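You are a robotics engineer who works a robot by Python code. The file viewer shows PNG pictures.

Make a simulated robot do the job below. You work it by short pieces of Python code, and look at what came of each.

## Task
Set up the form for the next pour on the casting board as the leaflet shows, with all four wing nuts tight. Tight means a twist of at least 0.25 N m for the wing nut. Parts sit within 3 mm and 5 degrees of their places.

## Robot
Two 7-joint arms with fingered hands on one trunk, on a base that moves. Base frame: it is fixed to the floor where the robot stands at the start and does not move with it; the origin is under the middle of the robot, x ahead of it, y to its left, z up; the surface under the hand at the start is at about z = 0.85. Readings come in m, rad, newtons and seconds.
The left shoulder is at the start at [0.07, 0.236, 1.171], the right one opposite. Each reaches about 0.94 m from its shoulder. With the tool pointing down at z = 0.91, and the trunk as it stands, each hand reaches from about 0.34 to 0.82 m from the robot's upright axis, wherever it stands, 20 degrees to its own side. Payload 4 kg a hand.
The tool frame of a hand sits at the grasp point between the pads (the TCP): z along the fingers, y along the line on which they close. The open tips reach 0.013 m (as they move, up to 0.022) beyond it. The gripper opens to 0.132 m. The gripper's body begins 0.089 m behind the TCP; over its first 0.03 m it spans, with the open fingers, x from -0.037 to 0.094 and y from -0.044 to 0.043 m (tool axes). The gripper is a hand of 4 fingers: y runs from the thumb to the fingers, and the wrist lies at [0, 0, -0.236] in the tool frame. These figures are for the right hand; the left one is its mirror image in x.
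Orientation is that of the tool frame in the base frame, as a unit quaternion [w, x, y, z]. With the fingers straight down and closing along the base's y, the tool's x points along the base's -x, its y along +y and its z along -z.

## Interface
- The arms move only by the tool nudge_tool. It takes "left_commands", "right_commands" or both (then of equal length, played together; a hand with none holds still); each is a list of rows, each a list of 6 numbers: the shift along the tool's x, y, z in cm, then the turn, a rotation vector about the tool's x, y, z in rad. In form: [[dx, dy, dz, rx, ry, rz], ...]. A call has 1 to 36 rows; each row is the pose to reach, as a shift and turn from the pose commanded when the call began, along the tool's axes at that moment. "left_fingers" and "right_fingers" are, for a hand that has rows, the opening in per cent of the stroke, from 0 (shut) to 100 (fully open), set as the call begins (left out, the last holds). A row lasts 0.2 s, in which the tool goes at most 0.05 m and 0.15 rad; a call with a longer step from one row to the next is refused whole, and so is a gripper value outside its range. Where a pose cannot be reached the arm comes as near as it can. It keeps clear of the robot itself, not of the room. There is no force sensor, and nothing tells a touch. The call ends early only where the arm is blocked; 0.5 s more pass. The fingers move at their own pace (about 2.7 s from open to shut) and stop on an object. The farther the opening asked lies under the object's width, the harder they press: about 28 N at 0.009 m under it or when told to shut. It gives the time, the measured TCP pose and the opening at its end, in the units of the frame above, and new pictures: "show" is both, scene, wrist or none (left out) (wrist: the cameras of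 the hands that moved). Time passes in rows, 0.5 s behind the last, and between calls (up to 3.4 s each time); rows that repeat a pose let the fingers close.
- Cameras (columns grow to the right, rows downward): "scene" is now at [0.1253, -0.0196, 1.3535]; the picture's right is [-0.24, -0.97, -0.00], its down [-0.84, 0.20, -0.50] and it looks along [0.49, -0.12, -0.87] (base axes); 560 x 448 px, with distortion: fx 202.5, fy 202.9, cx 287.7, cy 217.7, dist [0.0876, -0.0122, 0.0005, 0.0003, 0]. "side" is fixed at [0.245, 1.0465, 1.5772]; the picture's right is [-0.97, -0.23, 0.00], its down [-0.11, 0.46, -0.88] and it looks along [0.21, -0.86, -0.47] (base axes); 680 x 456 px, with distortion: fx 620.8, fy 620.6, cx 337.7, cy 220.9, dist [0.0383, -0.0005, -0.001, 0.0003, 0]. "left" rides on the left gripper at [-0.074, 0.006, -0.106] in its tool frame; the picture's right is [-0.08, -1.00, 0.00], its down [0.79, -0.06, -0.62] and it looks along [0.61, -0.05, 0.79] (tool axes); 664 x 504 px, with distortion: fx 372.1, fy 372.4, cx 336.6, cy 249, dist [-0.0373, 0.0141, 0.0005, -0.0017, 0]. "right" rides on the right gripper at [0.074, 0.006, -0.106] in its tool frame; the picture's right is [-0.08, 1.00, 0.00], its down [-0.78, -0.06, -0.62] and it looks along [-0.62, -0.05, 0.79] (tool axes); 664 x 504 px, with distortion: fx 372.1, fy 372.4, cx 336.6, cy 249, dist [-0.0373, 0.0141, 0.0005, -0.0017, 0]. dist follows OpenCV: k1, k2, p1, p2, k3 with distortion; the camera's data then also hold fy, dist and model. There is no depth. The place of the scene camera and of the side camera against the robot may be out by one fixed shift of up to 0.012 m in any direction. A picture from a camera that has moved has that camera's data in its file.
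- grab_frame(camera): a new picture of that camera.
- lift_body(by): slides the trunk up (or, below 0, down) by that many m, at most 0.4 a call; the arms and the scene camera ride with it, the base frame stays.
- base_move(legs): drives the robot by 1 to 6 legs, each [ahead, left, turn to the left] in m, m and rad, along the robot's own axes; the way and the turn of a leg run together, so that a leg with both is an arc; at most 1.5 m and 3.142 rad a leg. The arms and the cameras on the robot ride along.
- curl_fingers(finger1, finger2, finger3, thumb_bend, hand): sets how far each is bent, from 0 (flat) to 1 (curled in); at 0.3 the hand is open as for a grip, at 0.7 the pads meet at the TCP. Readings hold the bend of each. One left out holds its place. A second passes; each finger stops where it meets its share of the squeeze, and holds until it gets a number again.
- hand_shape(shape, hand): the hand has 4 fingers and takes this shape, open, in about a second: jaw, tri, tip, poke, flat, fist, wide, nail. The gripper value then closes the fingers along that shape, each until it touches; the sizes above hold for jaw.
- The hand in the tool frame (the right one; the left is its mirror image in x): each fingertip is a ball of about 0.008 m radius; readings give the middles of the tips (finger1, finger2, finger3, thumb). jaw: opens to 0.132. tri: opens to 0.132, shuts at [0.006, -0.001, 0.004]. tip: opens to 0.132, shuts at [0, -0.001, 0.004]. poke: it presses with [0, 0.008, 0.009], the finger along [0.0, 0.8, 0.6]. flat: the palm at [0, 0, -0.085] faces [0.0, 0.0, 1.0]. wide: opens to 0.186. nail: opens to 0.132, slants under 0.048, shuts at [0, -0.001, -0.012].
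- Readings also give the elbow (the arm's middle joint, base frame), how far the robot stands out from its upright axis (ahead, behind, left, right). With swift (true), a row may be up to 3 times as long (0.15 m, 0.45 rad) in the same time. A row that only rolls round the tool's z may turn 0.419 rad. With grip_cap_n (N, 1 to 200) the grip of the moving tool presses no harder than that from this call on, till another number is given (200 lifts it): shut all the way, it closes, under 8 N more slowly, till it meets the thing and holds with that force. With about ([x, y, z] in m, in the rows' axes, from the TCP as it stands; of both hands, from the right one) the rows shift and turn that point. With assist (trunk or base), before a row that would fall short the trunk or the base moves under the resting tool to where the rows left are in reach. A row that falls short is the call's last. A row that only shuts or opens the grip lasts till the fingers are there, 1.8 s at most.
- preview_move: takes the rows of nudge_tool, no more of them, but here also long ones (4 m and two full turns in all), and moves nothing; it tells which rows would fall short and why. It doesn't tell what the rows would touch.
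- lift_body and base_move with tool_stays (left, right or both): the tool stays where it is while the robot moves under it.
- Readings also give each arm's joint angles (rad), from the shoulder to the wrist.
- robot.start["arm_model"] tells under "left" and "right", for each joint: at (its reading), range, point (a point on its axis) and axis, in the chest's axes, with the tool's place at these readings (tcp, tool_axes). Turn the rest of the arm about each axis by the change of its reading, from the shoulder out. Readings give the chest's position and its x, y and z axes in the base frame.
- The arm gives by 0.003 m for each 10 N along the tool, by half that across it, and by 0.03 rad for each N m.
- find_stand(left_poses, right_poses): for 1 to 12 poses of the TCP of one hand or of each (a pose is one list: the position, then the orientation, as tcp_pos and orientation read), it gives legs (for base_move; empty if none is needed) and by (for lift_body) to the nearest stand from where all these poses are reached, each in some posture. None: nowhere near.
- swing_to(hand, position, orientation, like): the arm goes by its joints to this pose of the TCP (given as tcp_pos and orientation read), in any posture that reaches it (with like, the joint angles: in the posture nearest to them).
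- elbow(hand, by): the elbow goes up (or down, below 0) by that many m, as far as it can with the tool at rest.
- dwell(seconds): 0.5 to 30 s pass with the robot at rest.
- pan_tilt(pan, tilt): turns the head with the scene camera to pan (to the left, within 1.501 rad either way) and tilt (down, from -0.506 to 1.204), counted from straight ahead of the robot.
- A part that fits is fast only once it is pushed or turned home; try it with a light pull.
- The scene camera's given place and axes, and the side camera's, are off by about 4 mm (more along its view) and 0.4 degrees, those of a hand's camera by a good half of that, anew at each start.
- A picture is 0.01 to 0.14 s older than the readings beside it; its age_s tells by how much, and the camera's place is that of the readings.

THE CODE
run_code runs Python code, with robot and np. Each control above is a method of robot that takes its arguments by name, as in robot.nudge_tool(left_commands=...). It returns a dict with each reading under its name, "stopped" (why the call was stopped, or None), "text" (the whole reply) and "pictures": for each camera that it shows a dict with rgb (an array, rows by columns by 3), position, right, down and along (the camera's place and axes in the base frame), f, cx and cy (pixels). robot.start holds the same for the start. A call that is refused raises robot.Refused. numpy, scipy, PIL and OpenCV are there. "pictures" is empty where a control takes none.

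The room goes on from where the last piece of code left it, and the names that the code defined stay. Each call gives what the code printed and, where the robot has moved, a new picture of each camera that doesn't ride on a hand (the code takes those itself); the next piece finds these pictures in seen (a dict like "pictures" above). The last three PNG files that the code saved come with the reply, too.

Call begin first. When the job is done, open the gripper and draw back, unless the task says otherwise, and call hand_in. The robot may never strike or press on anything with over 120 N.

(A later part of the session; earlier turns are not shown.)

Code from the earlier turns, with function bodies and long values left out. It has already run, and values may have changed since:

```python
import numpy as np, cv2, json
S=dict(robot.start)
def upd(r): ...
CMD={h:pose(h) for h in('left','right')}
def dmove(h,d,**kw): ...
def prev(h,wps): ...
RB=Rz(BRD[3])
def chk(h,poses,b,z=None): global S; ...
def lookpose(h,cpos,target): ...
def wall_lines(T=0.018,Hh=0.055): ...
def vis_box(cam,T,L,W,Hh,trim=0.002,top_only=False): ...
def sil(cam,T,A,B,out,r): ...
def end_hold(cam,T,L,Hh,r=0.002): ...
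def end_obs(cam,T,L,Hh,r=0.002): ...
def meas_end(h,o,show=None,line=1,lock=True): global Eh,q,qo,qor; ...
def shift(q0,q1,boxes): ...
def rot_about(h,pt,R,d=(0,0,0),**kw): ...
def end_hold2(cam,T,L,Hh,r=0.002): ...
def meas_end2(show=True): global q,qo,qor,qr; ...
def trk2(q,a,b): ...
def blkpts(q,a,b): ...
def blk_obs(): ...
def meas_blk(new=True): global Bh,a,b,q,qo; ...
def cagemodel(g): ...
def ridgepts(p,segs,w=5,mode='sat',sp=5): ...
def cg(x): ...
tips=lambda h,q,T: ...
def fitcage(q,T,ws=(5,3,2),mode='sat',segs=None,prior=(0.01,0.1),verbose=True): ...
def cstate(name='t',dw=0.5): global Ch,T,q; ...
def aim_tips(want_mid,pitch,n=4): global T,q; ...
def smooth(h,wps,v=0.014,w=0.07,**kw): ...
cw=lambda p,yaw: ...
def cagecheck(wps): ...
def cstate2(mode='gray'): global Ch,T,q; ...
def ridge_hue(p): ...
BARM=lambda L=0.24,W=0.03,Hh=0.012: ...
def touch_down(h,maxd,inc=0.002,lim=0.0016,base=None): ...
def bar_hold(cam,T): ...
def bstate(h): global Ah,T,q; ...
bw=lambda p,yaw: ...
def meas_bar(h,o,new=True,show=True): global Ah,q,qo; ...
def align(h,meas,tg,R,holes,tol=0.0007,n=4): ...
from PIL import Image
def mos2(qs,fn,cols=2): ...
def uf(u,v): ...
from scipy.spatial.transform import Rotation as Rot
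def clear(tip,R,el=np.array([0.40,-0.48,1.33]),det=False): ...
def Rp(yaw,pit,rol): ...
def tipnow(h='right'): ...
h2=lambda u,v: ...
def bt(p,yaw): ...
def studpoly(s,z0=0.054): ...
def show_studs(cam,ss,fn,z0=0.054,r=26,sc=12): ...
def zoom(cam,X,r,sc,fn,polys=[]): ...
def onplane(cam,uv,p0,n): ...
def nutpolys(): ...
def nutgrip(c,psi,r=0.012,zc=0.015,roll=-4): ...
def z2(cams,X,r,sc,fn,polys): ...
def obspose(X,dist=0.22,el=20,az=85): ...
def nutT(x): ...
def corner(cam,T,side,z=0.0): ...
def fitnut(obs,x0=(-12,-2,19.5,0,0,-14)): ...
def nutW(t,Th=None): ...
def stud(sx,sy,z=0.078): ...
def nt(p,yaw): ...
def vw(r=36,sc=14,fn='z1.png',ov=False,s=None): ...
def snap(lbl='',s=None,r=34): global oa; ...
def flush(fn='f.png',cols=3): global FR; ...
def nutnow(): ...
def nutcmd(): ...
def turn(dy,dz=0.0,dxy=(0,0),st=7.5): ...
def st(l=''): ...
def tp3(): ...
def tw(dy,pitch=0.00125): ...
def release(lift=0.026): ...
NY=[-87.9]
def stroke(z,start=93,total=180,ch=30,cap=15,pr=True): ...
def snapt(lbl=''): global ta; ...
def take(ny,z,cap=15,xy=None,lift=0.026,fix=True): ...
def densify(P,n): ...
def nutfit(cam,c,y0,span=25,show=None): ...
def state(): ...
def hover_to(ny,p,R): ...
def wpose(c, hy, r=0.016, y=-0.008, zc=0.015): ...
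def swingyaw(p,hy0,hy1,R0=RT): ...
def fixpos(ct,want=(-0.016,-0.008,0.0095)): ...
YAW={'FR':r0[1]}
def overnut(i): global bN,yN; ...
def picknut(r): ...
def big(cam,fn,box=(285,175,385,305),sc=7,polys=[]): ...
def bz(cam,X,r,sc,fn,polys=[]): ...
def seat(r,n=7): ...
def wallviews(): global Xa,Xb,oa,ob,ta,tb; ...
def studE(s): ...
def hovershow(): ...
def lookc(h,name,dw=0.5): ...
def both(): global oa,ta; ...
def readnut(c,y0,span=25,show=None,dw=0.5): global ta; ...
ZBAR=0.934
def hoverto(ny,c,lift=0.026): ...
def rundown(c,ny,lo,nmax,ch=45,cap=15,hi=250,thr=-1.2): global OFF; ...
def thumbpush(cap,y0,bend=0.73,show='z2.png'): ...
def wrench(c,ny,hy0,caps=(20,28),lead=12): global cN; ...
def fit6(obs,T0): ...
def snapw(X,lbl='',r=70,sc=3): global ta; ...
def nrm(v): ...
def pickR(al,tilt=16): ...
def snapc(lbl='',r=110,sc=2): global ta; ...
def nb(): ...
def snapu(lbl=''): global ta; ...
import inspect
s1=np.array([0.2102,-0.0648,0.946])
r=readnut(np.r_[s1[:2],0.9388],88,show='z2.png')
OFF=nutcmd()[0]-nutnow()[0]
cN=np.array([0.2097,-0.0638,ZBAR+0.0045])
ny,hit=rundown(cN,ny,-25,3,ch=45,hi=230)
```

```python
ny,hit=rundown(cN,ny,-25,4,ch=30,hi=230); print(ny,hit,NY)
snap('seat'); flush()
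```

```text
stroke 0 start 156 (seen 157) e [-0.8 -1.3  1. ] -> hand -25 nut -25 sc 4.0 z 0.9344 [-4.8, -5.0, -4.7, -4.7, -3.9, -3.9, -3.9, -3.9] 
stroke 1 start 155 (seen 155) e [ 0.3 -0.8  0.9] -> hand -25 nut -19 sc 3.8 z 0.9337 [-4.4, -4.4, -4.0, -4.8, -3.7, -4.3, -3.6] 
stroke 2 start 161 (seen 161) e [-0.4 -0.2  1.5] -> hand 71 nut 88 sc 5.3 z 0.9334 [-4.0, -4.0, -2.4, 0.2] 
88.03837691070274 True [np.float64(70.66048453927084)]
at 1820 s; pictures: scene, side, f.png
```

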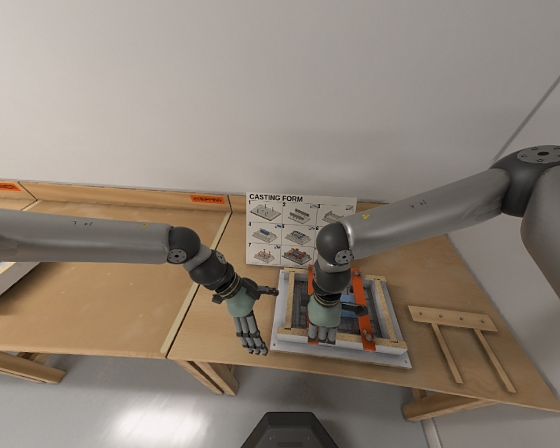

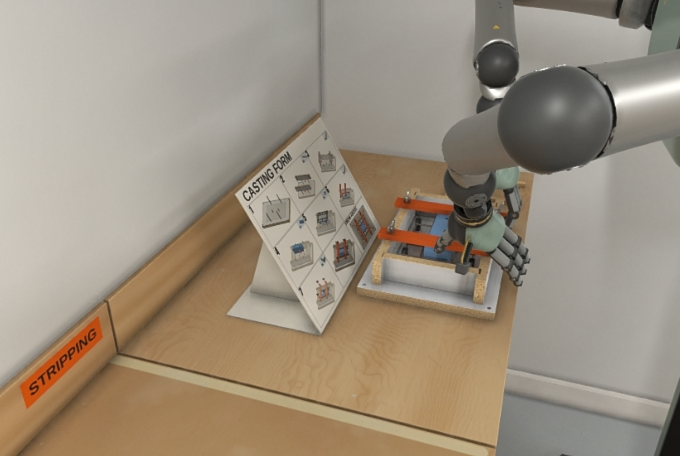

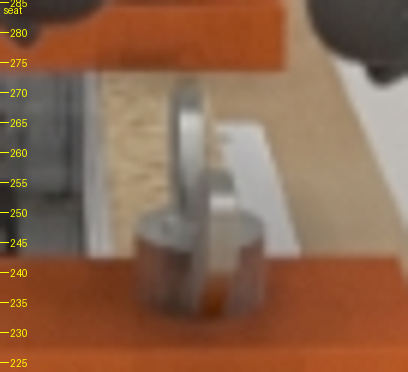

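```python
cN[2]=ZBAR; ny,hy=wrench(cN,ny,NY[0]+13); print(ny,hy); print(YAW)
```

```text
free: nut yaw 86.8 axis [-16.6 -18.    9.3] thumb [  0.  -39.6   4. ]
cap 20 nut yaw 86.1 axis [-16.2 -12.3  10. ] thumb [  0.1 -24.7   5.1] 0.63 sc 5.0
cap 28 nut yaw 83.8 axis [-16.8  -9.1  10.4] thumb [  0.6 -20.7   6. ] 0.66 sc 5.0
after: nut yaw 84.3 axis [-16.3 -17.8   9. ]
84.30895802240693 76.03837691070274
{'FR': np.float64(90.6903789533477), 'NR': np.float64(39.78216698274522), 'FL': np.float64(80.48836949655636)}
at 1836 s; pictures: scene, side, z2.png
```

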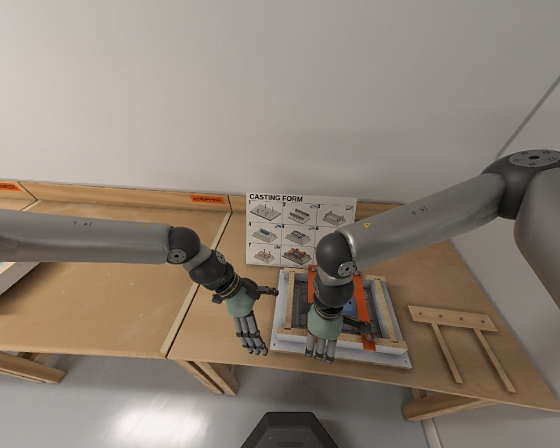

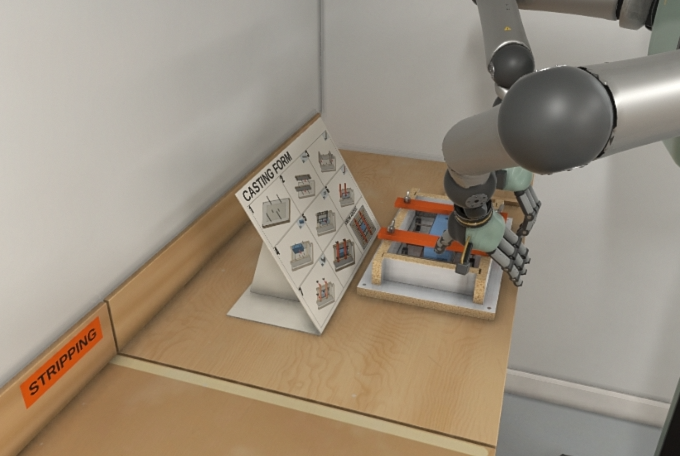

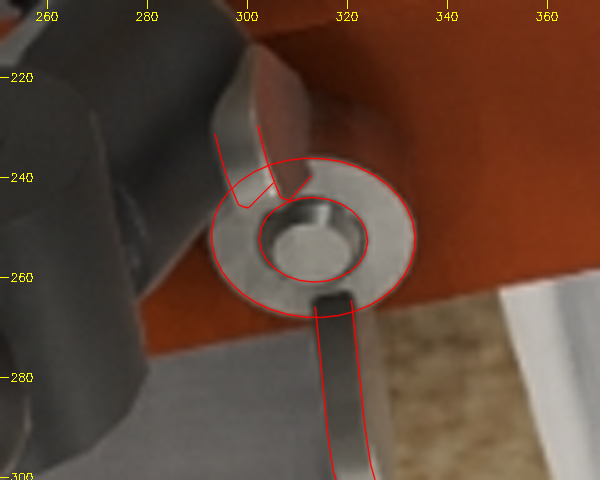

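```python
YAW['NL']=ny
dmove('left',[0,0.12,0.10])
print(S['right_joint angles'],S['left_joint angles'])
```

```text
left at [0.2236, 0.1845, 1.0866] err [ 1.7 -1.1 -0.4] [ 0.17 -0.    0.13] w 0.1321 t 1837.0
[1.642, 0.368, -1.993, 2.225, -1.197, -0.154, 0.482] [1.923, 1.196, -2.093, 2.258, -0.935, 0.365, -0.73]
at 1837 s; pictures: scene, side
```

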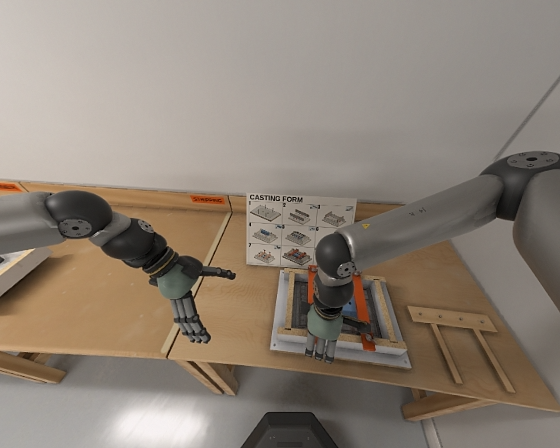

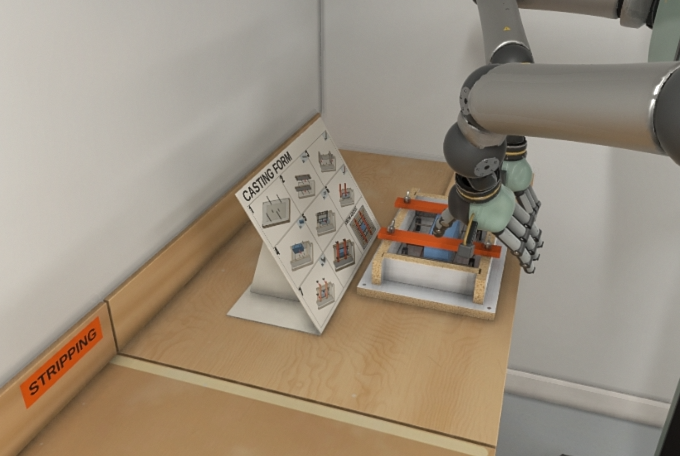

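```python
NP={'FL':np.array([0.4076,-0.080,ZBAR]),'FR':np.array([0.395,-0.230,ZBAR]),'NR':np.array([0.197,-0.212,ZBAR]),'NL':np.array([0.2097,-0.0638,ZBAR])}
def wp(k,dz): 
    p,R=wpose(NP[k],YAW[k]-12,r=0.0165,y=-0.018); return (p+np.array([0,0,dz]),R)
prev('right',[wp('NL',0.05),wp('FL',0.05),wp('FL',0),wp('FL',0.05),wp('FR',0.05),wp('FR',0),wp('FR',0.05),wp('NR',0.05),wp('NR',0)])
chk('right',[wp(k,0.0) for k in ['NL','FL','FR','NR']],(-0.15,-0.003))
```

```text
every row is in reach
right fingertips at the last pose, as now bent (base frame): [[0.137, -0.182, 0.951], [0.157, -0.171, 0.951], [0.178, -0.161, 0.95], [0.195, -0.243, 0.949]]
Traceback (most recent call last):
  File "code222", line 5, in <module>
    chk('right',[wp(k,0.0) for k in ['NL','FL','FR','NR']],(-0.15,-0.003))
    ~~~^^^^^^^^^^^^^^^^^^^^^^^^^^^^^^^^^^^^^^^^^^^^^^^^^^^^^^^^^^^^^^^^^^^
  File "code27", line 4, in chk
    ch=chestat(*b,z or S['chest position'][2]); o=check(h,poses,ch)
TypeError: chestat() missing 1 required positional argument: 'z'
at 1837 s; pictures: scene, side
```

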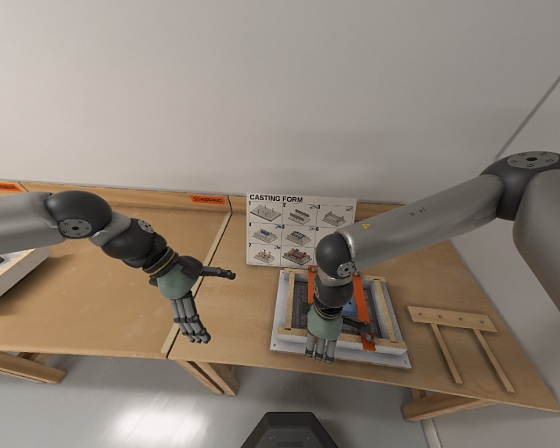

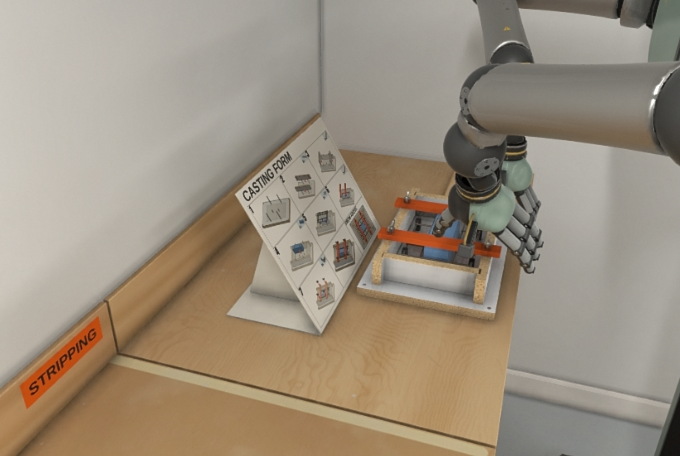

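```python
upd(robot.nudge_tool(right_commands=[[0]*6]*2,right_fingers=45,grip_cap_n=15))
smooth('right',[wp('NL',0.055),wp('FL',0.055),wp('FL',0.030)],v=0.02,w=0.1)
r=readnut(NP['FL'],YAW['FL'],span=20,show='z2.png'); print(r,S['right_elbow'])
```

```text
right at [0.3853, -0.0901, 0.9853] err [ 0.4 -1.3  2.2] [ 0.04  0.05 -0.09] w 0.0591 t 1841.3
(array([ 0.4075, -0.0794,  0.934 ]), np.float64(80.0895448196244), np.float64(5.252655852104532), array([-0.0177, -0.018 ,  0.0416])) [0.2584, -0.3231, 1.4086]
at 1842 s; pictures: scene, side, z2.png
```

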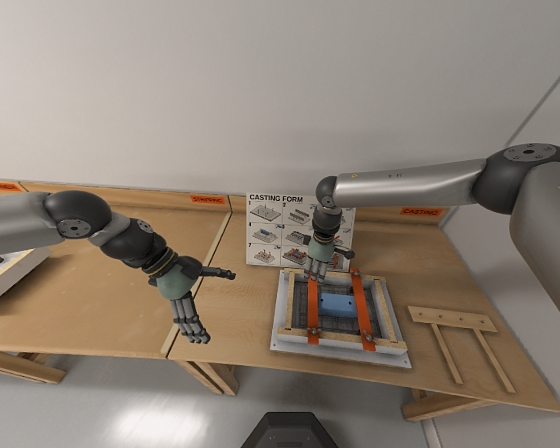

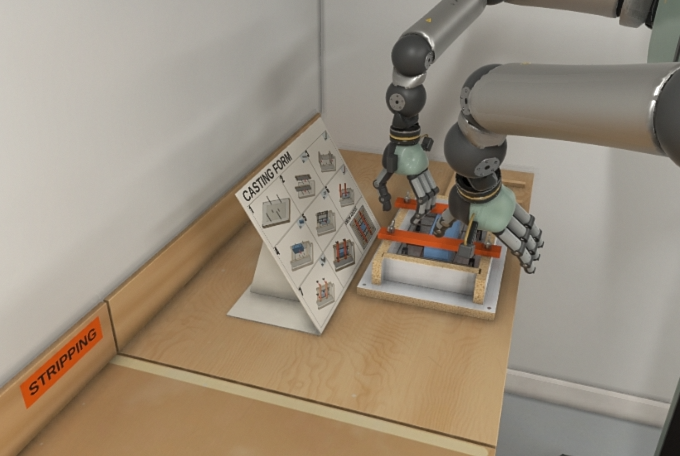

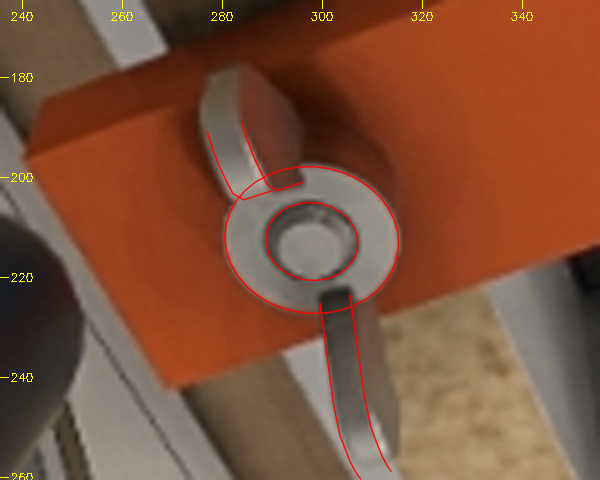

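```python
ny,hy=wrench(NP['FL'],YAW['FL'],YAW['FL']-12,caps=(24,)); print('FL',YAW['FL'],'->',ny); YAW['FL']=ny
upd(robot.nudge_tool(right_commands=[[0]*6]*2,right_fingers=45,grip_cap_n=15))
smooth('right',[wp('FL',0.055),wp('FR',0.055),wp('FR',0.030)],v=0.02,w=0.1)
r=readnut(NP['FR'],YAW['FR'],span=20,show='z1.png'); print(r,S['right_elbow'])
```

```text
free: nut yaw 80.0 axis [-16.9 -17.4   9.5] thumb [  1.  -38.6   4.1]
cap 24 nut yaw 78.8 axis [-17.1  -9.3  10.4] thumb [  0.4 -22.2   6.1] 0.65 sc 5.6
after: nut yaw 79.5 axis [-17.3 -17.5   9.8]
FL 80.48836949655636 -> 79.53402846387759
right at [0.3757, -0.2452, 0.9854] err [ 1.5 -2.5  2.3] [0.21 0.01 0.02] w 0.0591 t 1855.6
(array([ 0.3949, -0.2285,  0.934 ]), np.float64(90.5453266407733), np.float64(5.678997955790717), array([-0.0189, -0.0162,  0.0418])) [0.2085, -0.4341, 1.4209]
at 1856 s; pictures: scene, side, z2.png, z1.png
```

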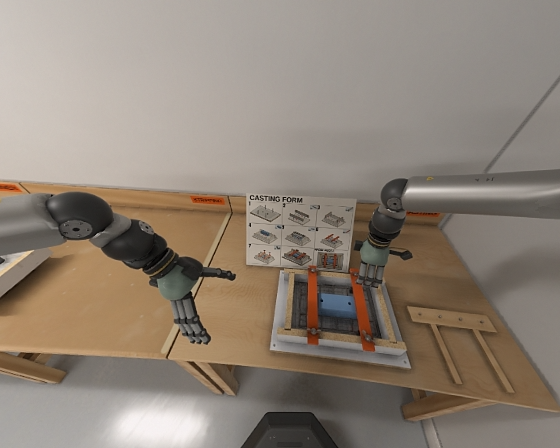

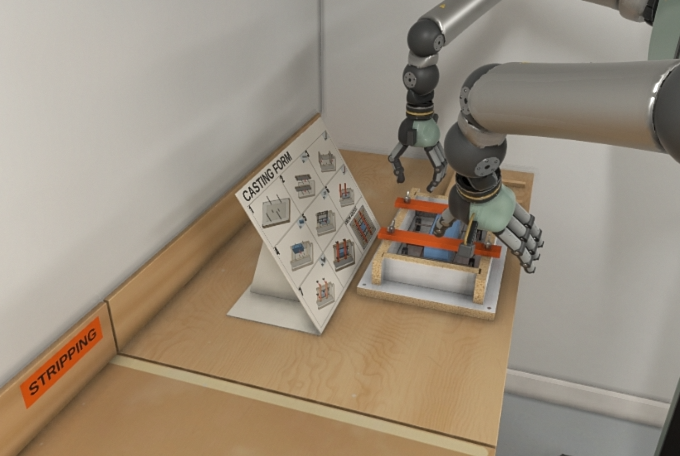

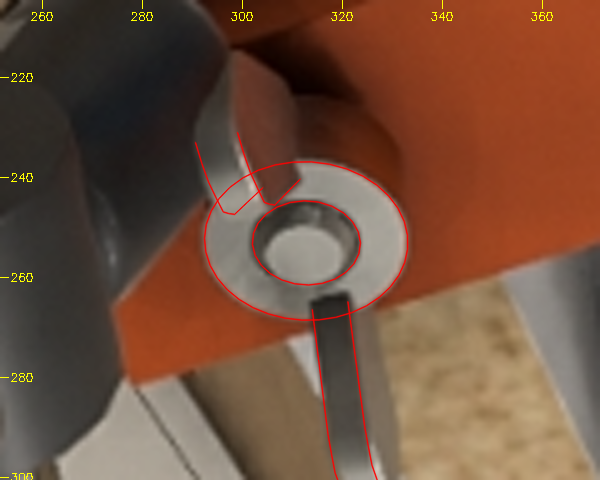

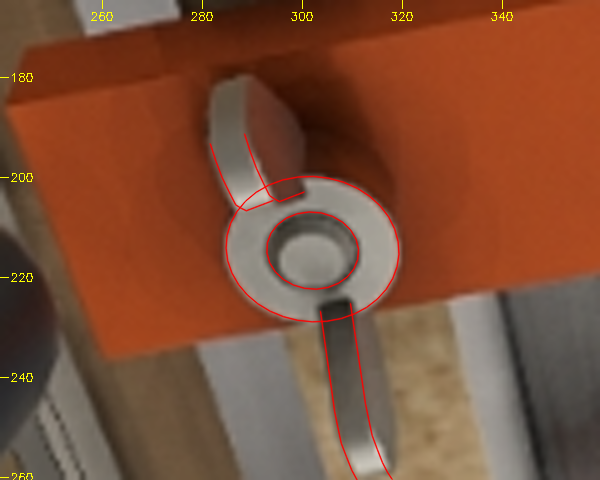

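```python
ny,hy=wrench(NP['FR'],YAW['FR'],YAW['FR']-12,caps=(24,)); print('FR',YAW['FR'],'->',ny); YAW['FR']=ny
upd(robot.nudge_tool(right_commands=[[0]*6]*2,right_fingers=45,grip_cap_n=15))
smooth('right',[wp('FR',0.055),wp('NR',0.055),wp('NR',0.030)],v=0.02,w=0.1)
r=readnut(NP['NR'],YAW['NR'],span=20,show='z1.png'); print(r,S['right_elbow'])
```

```text
free: nut yaw 89.6 axis [-17.3 -17.8   8.7] thumb [  0.3 -39.3   3.7]
cap 24 nut yaw 88.6 axis [-16.8  -9.9   9.7] thumb [  0.3 -22.4   6.2] 0.65 sc 5.7
after: nut yaw 89.0 axis [-16.6 -17.9   7.8]
FR 90.6903789533477 -> 88.96355508457752
right at [0.1746, -0.2047, 0.9835] err [ 0.5 -0.8  0.4] [-0.13  0.06  0.13] w 0.0596 t 1870.7
(array([ 0.1966, -0.2131,  0.934 ]), np.float64(39.553650308989496), np.float64(4.173120976657348), array([-0.0152, -0.0187,  0.0413])) [0.1688, -0.4808, 1.3957]
at 1871 s; pictures: scene, side, z2.png, z1.png
```

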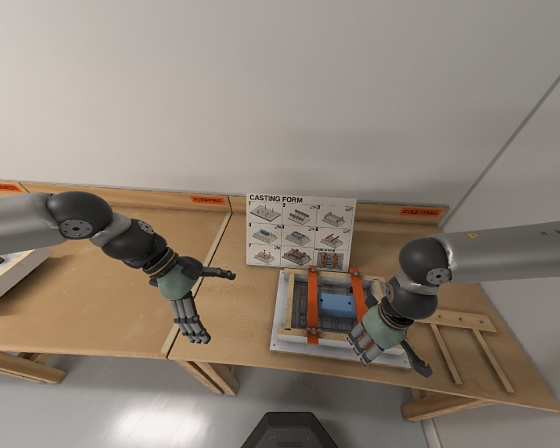

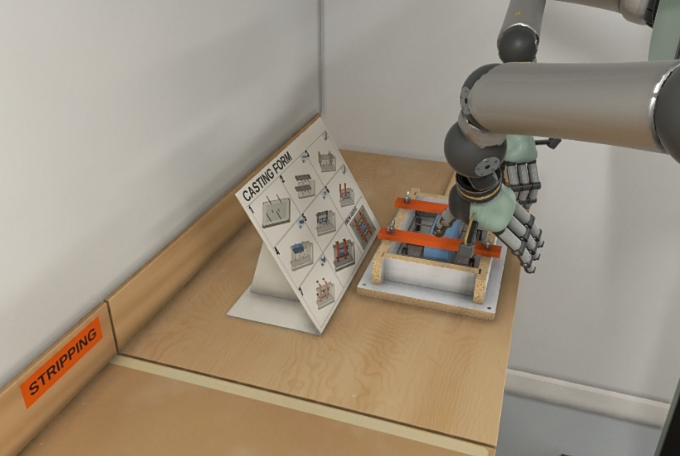

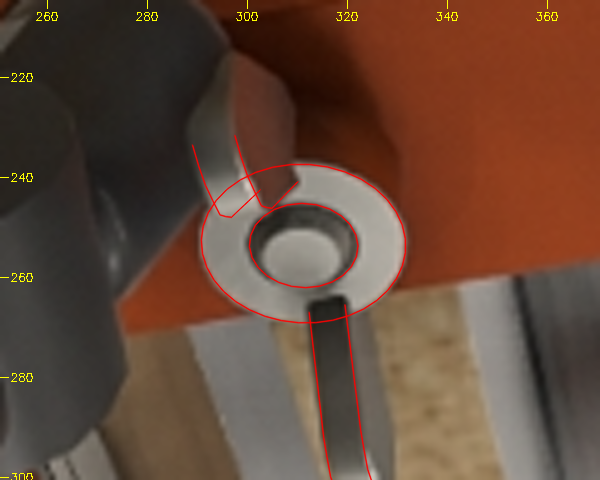

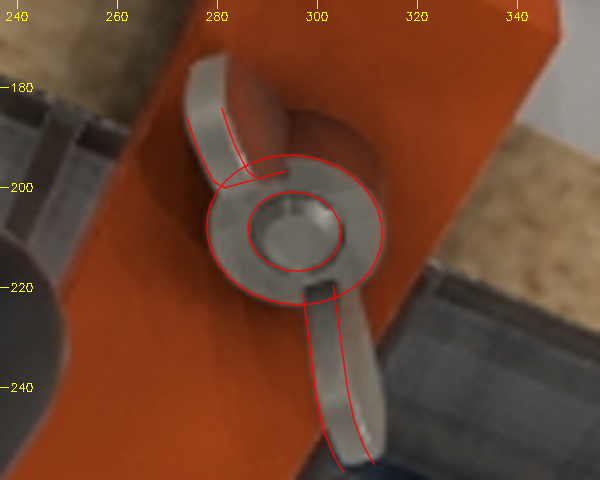

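```python
ny,hy=wrench(NP['NR'],YAW['NR'],YAW['NR']-12,caps=(24,)); print('NR',YAW['NR'],'->',ny); YAW['NR']=ny
Image.open('z2.png').save('z1.png')
upd(robot.nudge_tool(right_commands=[[0]*6]*2,right_fingers=45,grip_cap_n=15))
smooth('right',[wp('NR',0.055),wp('NL',0.055),wp('NL',0.030)],v=0.02,w=0.1)
ny,hy=wrench(NP['NL'],YAW['NL'],YAW['NL']-12,caps=(24,)); print('NL',YAW['NL'],'->',ny); YAW['NL']=ny
```

```text
free: nut yaw 39.6 axis [-15.5 -17.4   8.5] thumb [  0.  -39.8   3.8]
cap 24 nut yaw 39.0 axis [-15.9 -10.6  10.3] thumb [  0.3 -22.8   5.7] 0.64 sc 4.1
after: nut yaw 39.5 axis [-15.9 -17.3   9.6]
NR 39.78216698274522 -> 39.52097255042578
right at [0.1897, -0.0749, 0.9839] err [ 2.  -0.8  0.8] [-0.21  0.08  0.2 ] w 0.0588 t 1885.0
free: nut yaw 84.3 axis [-16.9 -18.3   9.2] thumb [ -0.1 -39.6   3.8]
cap 24 nut yaw 82.9 axis [-16.6  -9.9   9.7] thumb [  0.4 -22.5   5.9] 0.65 sc 4.6
after: nut yaw 83.7 axis [-17.2 -17.8   8.5]
NL 84.30895802240693 -> 83.72999899979796
at 1895 s; pictures: scene, side, z1.png, z2.png
```

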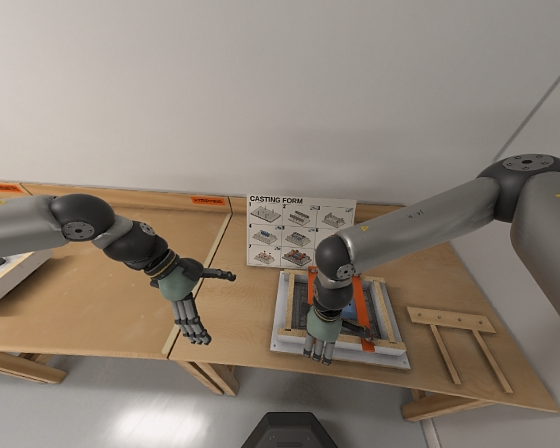

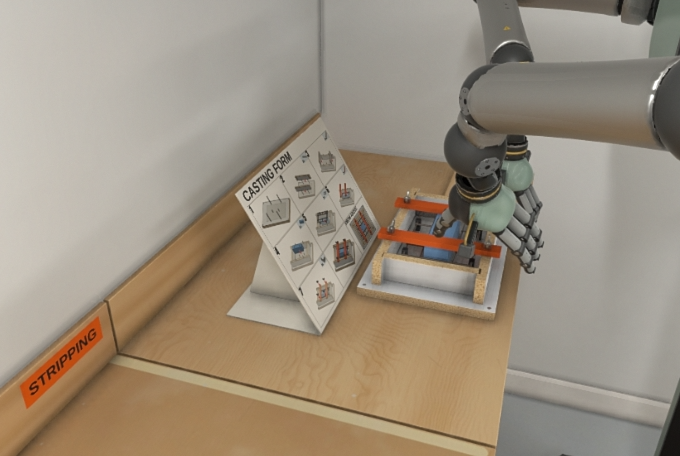

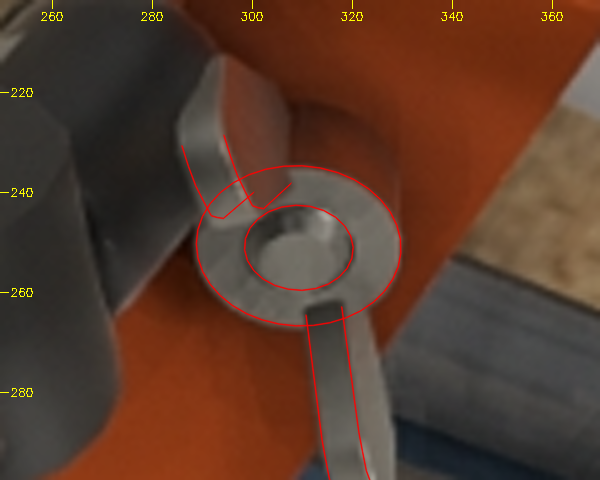

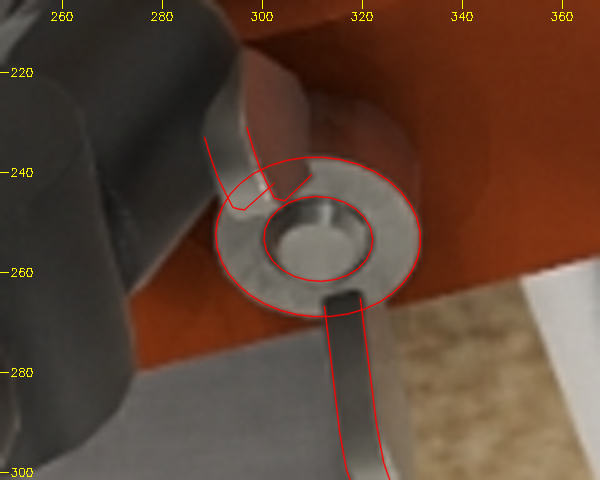

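```python
upd(robot.nudge_tool(right_commands=[[0]*6]*2,right_fingers=100,grip_cap_n=15)) if False else None
dmove('right',[0,0,0.06])
upd(robot.nudge_tool(right_commands=[[0]*6]*4,right_fingers=100))
C=np.array([0.302,-0.146,0.92])
p,R=lookpose('right',C+np.array([-0.10,0,0.27]),C)
print(p,np.round(R,2)); print(np.round(CMD['right'][1],2))
prev('right',[(p,R)])
```

```text
right at [0.1857, -0.074, 1.0411] err [0.2 0.2 2.1] [-0.08 -0.1   0.19] w 0.0686 t 1895.8
[ 0.2412 -0.1504  1.0687] [[-0.95 -0.08 -0.3 ]
 [-0.07  1.   -0.02]
 [ 0.3   0.   -0.95]]
[[-0.3  -0.95 -0.03]
 [-0.95  0.3   0.01]
 [ 0.    0.03 -1.  ]]
every row is in reach
right fingertips at the last pose, as now bent (base frame): [[0.213, -0.079, 1.073], [0.235, -0.078, 1.066], [0.256, -0.076, 1.059], [0.247, -0.227, 1.067]]
at 1898 s; pictures: scene, side
```

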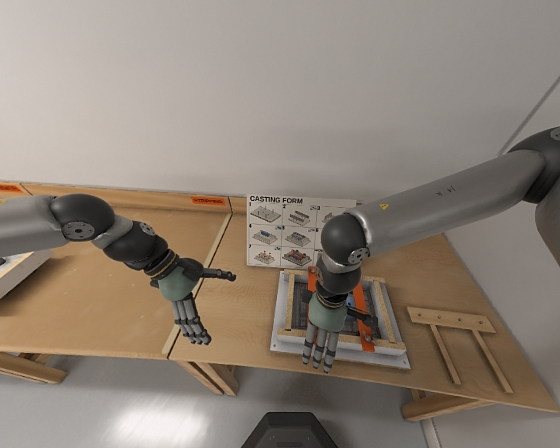

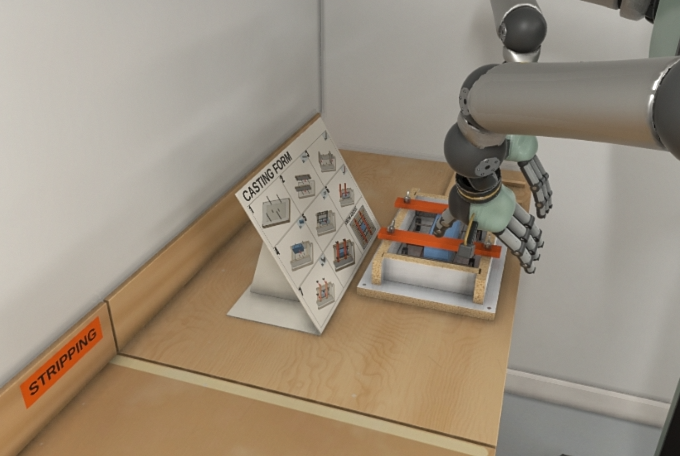

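```python
smooth('right',[(p,R)],v=0.02,w=0.1); print(S['right_elbow'])
f1=lookc('right','f1',dw=0.6); Image.fromarray(f1['rgb']).resize((1328,1008),Image.BICUBIC).save('z1.png')
p2,R2=lookpose('right',np.array([0.27,-0.10,1.14]),np.array([0.53,-0.08,0.97]))
print(p2); prev('right',[(p2,R2)])
```

```text
right at [0.2413, -0.1489, 1.069] err [0.1 1.5 0.3] [-0.01 -0.05 -0.09] w 0.1321 t 1901.6
[0.2256, -0.3881, 1.4828]
[ 0.3733 -0.0914  1.0657]
every row is in reach
right fingertips at the last pose, as now bent (base frame): [[0.343, -0.022, 1.056], [0.364, -0.019, 1.063], [0.386, -0.016, 1.071], [0.387, -0.167, 1.064]]
at 1902 s; pictures: scene, side, z1.png
```

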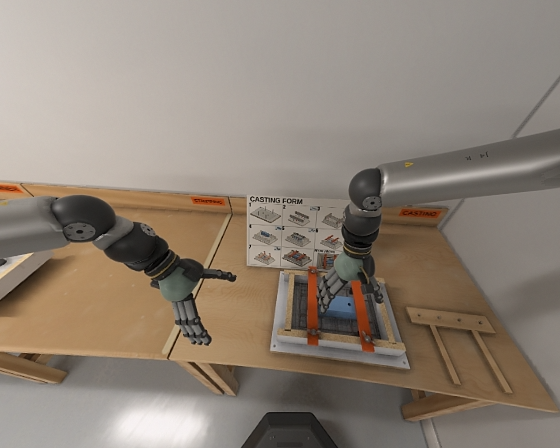

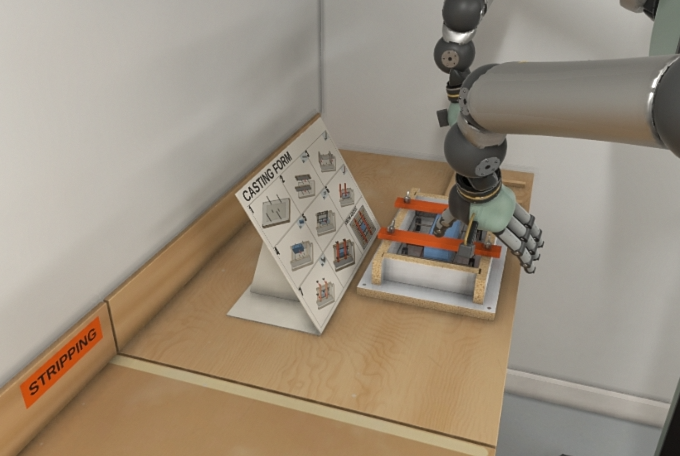

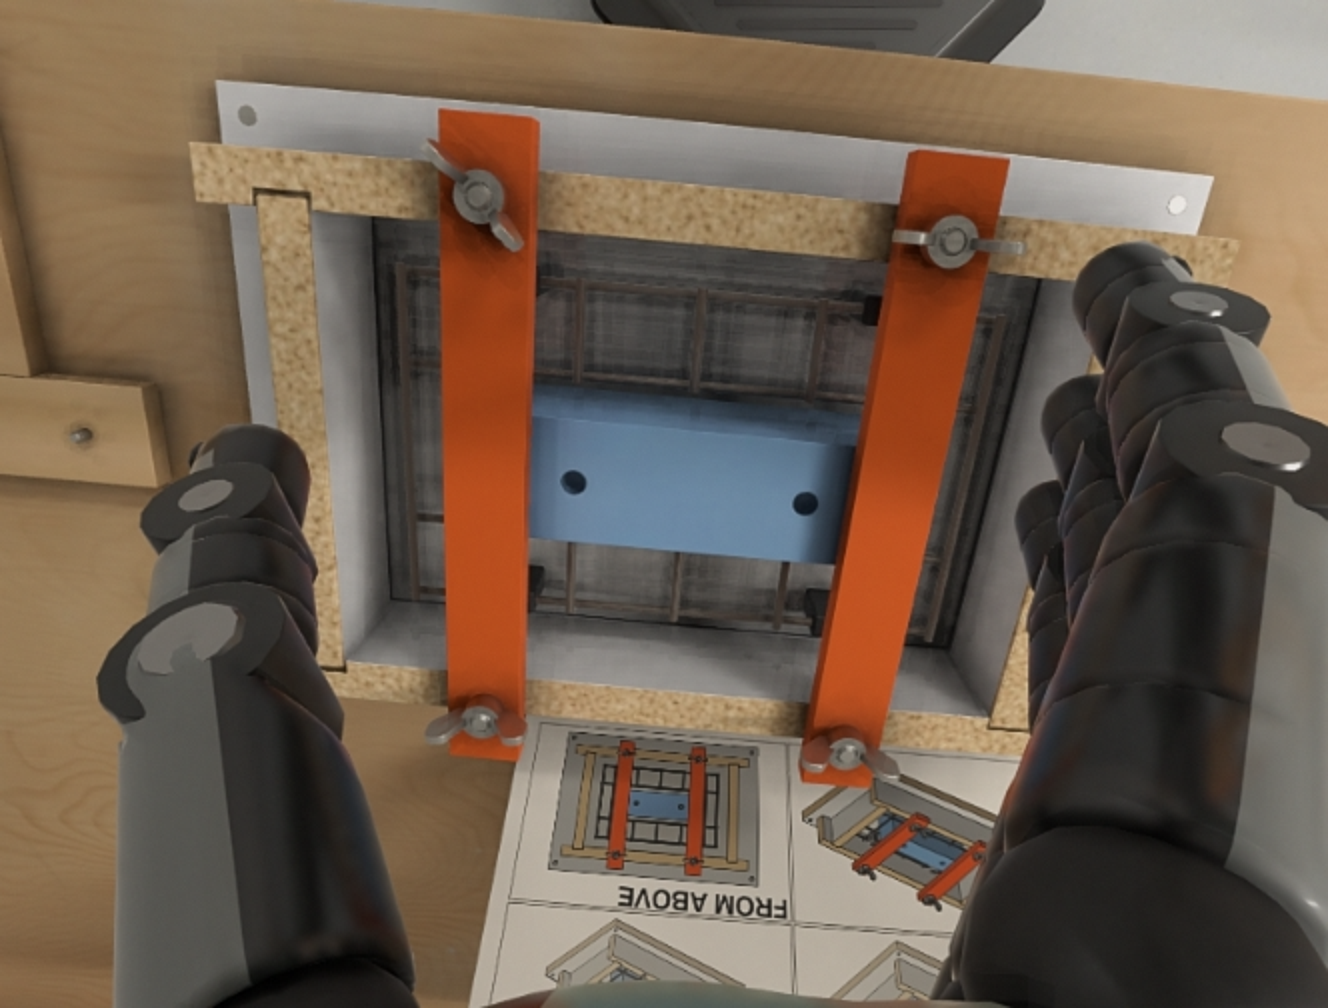

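```python
p2,R2=lookpose('right',np.array([0.29,-0.10,1.13]),np.array([0.50,-0.09,0.95]))
smooth('right',[(p2,R2)],v=0.02,w=0.1); print(S['right_elbow'])
f2=lookc('right','f2',dw=0.6); Image.fromarray(f2['rgb']).rotate(180).resize((1328,1008),Image.BICUBIC).save('z1.png')
```

```text
right at [0.3846, -0.0964, 1.0444] err [ 1.5 -0.6  1.5] [ 0.32 -0.05 -0.05] w 0.1321 t 1904.8
[0.2425, -0.3488, 1.4727]
at 1905 s; pictures: scene, side, z1.png
```

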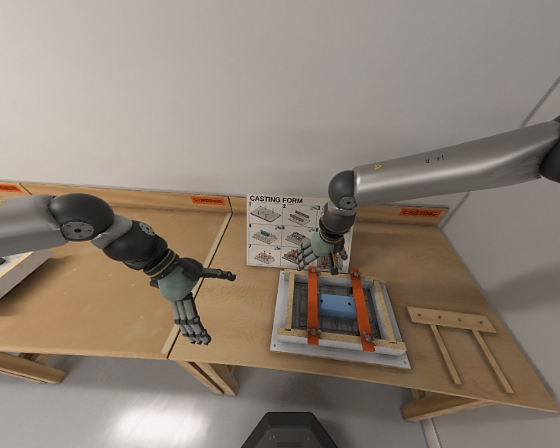

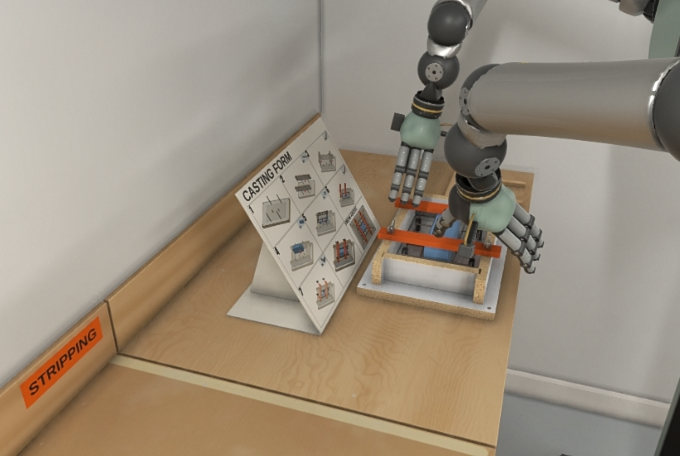

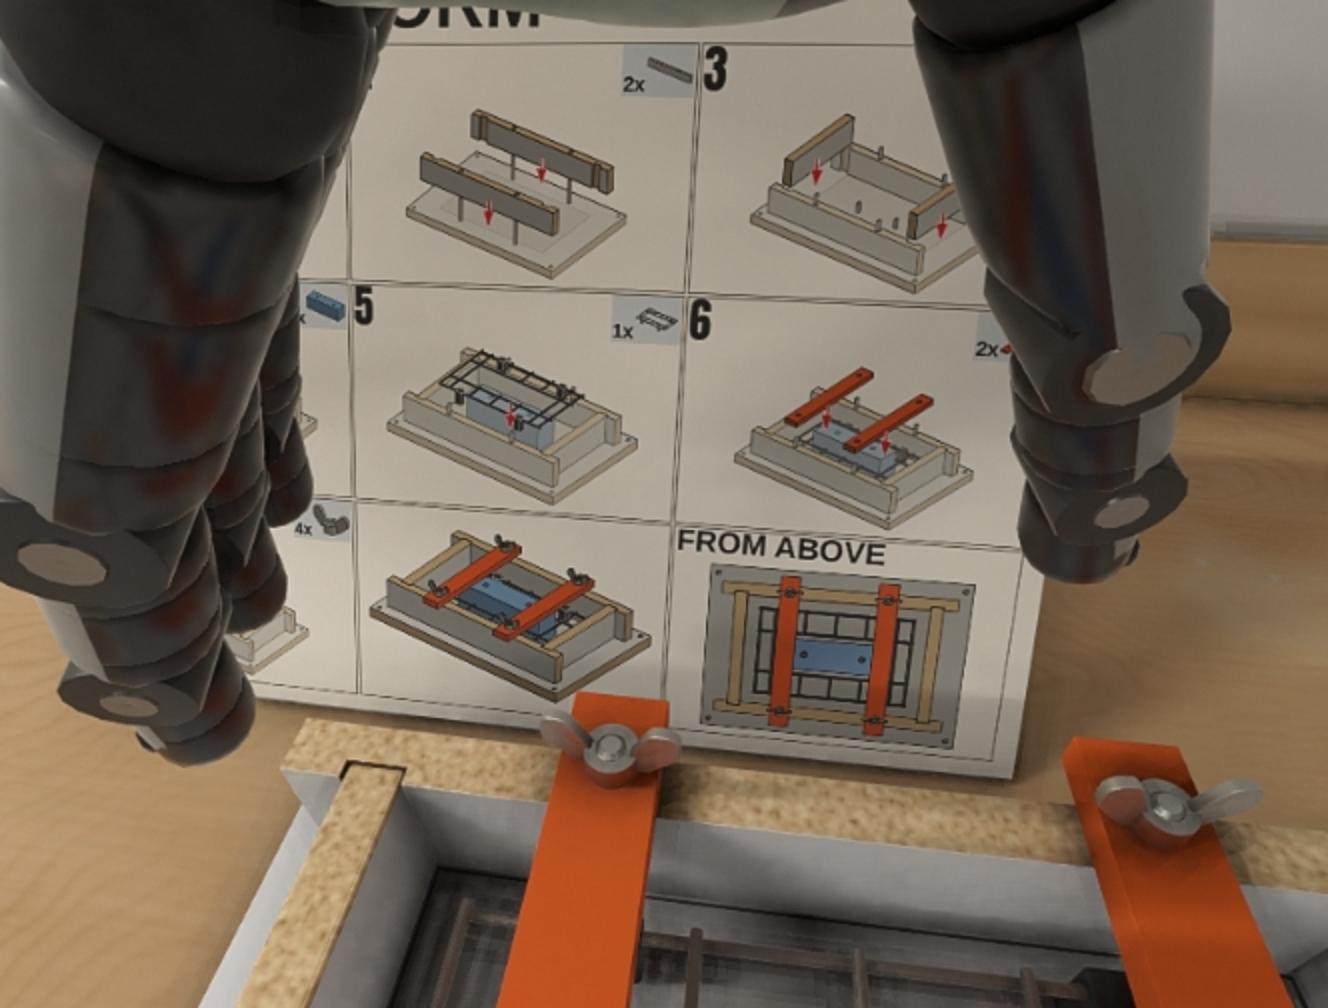

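```python
dmove('left',[0.03,0.13,0.03])
C=np.array([0.29,-0.02,0.92])
p3,R3=lookpose('right',C+np.array([-0.08,0,0.24]),C); print(p3)
prev('right',[(p3,R3)])
smooth('right',[(p3,R3)],v=0.02,w=0.1); print(S['right_elbow'])
f3=lookc('right','f3',dw=0.6); Image.fromarray(f3['rgb']).rotate(180).resize((1328,1008),Image.BICUBIC).save('z1.png')
```

```text
left at [0.2507, 0.3152, 1.1153] err [-1.2 -0.4 -1.7] [-0.01 -0.    0.05] w 0.1321 t 1906.8
[ 0.2452 -0.0247  1.0375]
every row is in reach
right fingertips at the last pose, as now bent (base frame): [[0.217, 0.046, 1.043], [0.238, 0.048, 1.035], [0.26, 0.05, 1.027], [0.251, -0.101, 1.036]]
right at [0.2464, -0.0232, 1.0404] err [1.2 1.5 2.9] [-0.03 -0.09  0.04] w 0.1321 t 1909.4
[0.2682, -0.2745, 1.4477]
at 1910 s; pictures: scene, side, z1.png
```

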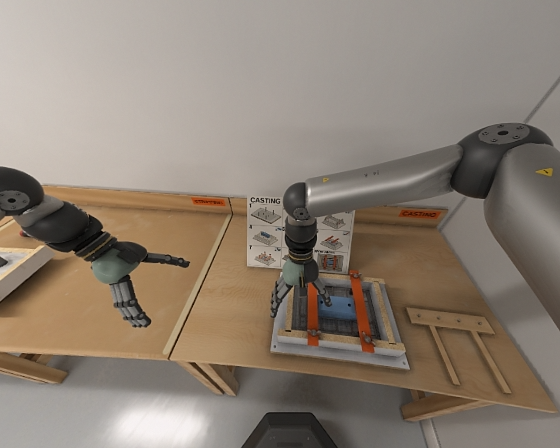

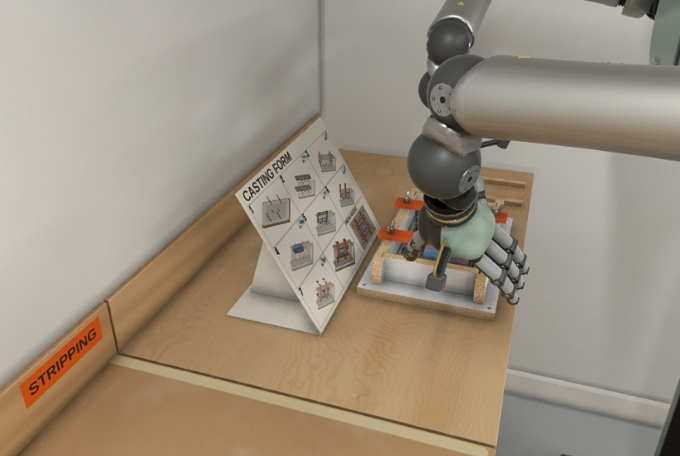

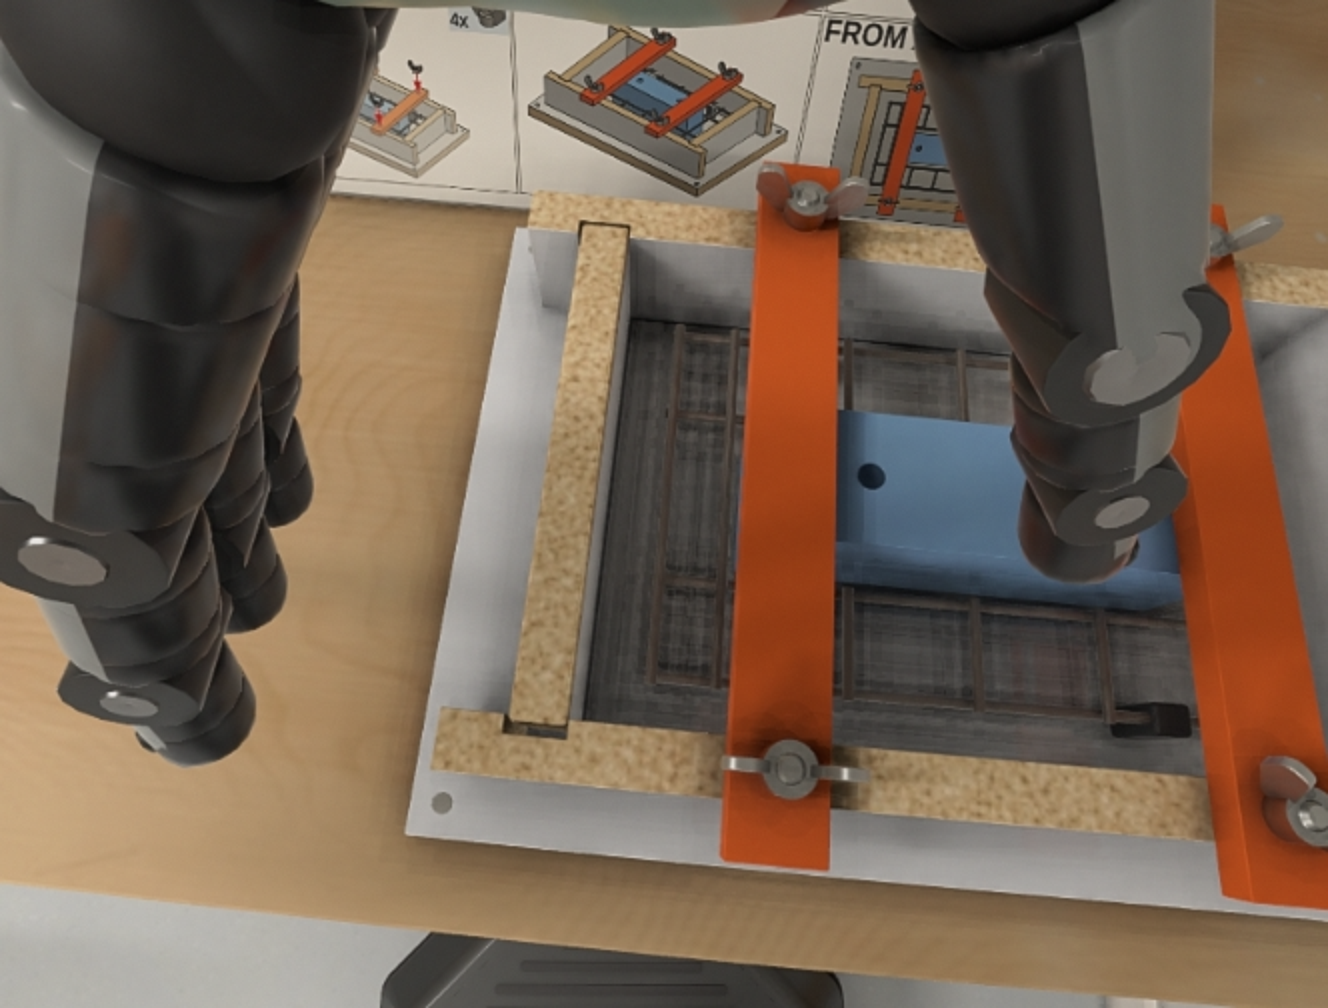

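```python
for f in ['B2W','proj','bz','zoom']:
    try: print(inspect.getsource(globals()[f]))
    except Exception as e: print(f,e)
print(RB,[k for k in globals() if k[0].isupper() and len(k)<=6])
Image.fromarray(f3['rgb']).rotate(180).crop((200,330,330,420)).resize((1170,810),Image.BICUBIC).save('z1.png')
```

```text
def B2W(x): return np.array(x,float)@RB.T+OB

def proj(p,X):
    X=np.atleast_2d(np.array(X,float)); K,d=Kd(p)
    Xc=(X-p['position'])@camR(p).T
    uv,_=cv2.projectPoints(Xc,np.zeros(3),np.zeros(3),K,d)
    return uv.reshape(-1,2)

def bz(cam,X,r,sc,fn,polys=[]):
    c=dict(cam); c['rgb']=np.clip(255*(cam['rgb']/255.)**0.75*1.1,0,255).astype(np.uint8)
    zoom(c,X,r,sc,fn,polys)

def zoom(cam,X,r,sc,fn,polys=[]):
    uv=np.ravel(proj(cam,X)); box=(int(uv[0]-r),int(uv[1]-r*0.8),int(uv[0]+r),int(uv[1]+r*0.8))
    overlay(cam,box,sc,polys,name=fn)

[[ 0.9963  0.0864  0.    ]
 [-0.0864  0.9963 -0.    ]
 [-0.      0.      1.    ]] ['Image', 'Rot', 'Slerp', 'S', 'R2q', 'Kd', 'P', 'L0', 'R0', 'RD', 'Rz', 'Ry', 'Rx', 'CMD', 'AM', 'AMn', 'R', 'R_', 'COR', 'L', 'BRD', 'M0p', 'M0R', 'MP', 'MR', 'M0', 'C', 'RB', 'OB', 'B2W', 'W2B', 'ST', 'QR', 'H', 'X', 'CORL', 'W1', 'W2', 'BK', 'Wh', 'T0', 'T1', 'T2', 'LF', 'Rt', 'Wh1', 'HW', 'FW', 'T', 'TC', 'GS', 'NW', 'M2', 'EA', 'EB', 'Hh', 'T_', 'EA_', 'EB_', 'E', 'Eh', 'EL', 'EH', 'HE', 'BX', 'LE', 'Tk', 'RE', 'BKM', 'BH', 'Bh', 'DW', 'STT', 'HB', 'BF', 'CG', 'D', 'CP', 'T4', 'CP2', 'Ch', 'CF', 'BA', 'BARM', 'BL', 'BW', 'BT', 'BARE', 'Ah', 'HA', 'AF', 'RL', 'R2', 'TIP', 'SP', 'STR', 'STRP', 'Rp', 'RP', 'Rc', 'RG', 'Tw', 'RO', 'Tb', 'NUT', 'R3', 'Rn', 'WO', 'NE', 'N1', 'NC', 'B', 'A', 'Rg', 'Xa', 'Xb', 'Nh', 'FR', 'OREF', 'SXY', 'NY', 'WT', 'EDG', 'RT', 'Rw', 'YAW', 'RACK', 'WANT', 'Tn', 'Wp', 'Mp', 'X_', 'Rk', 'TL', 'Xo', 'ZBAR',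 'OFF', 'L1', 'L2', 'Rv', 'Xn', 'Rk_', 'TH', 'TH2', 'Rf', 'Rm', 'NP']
at 1910 s; pictures: z1.png
```

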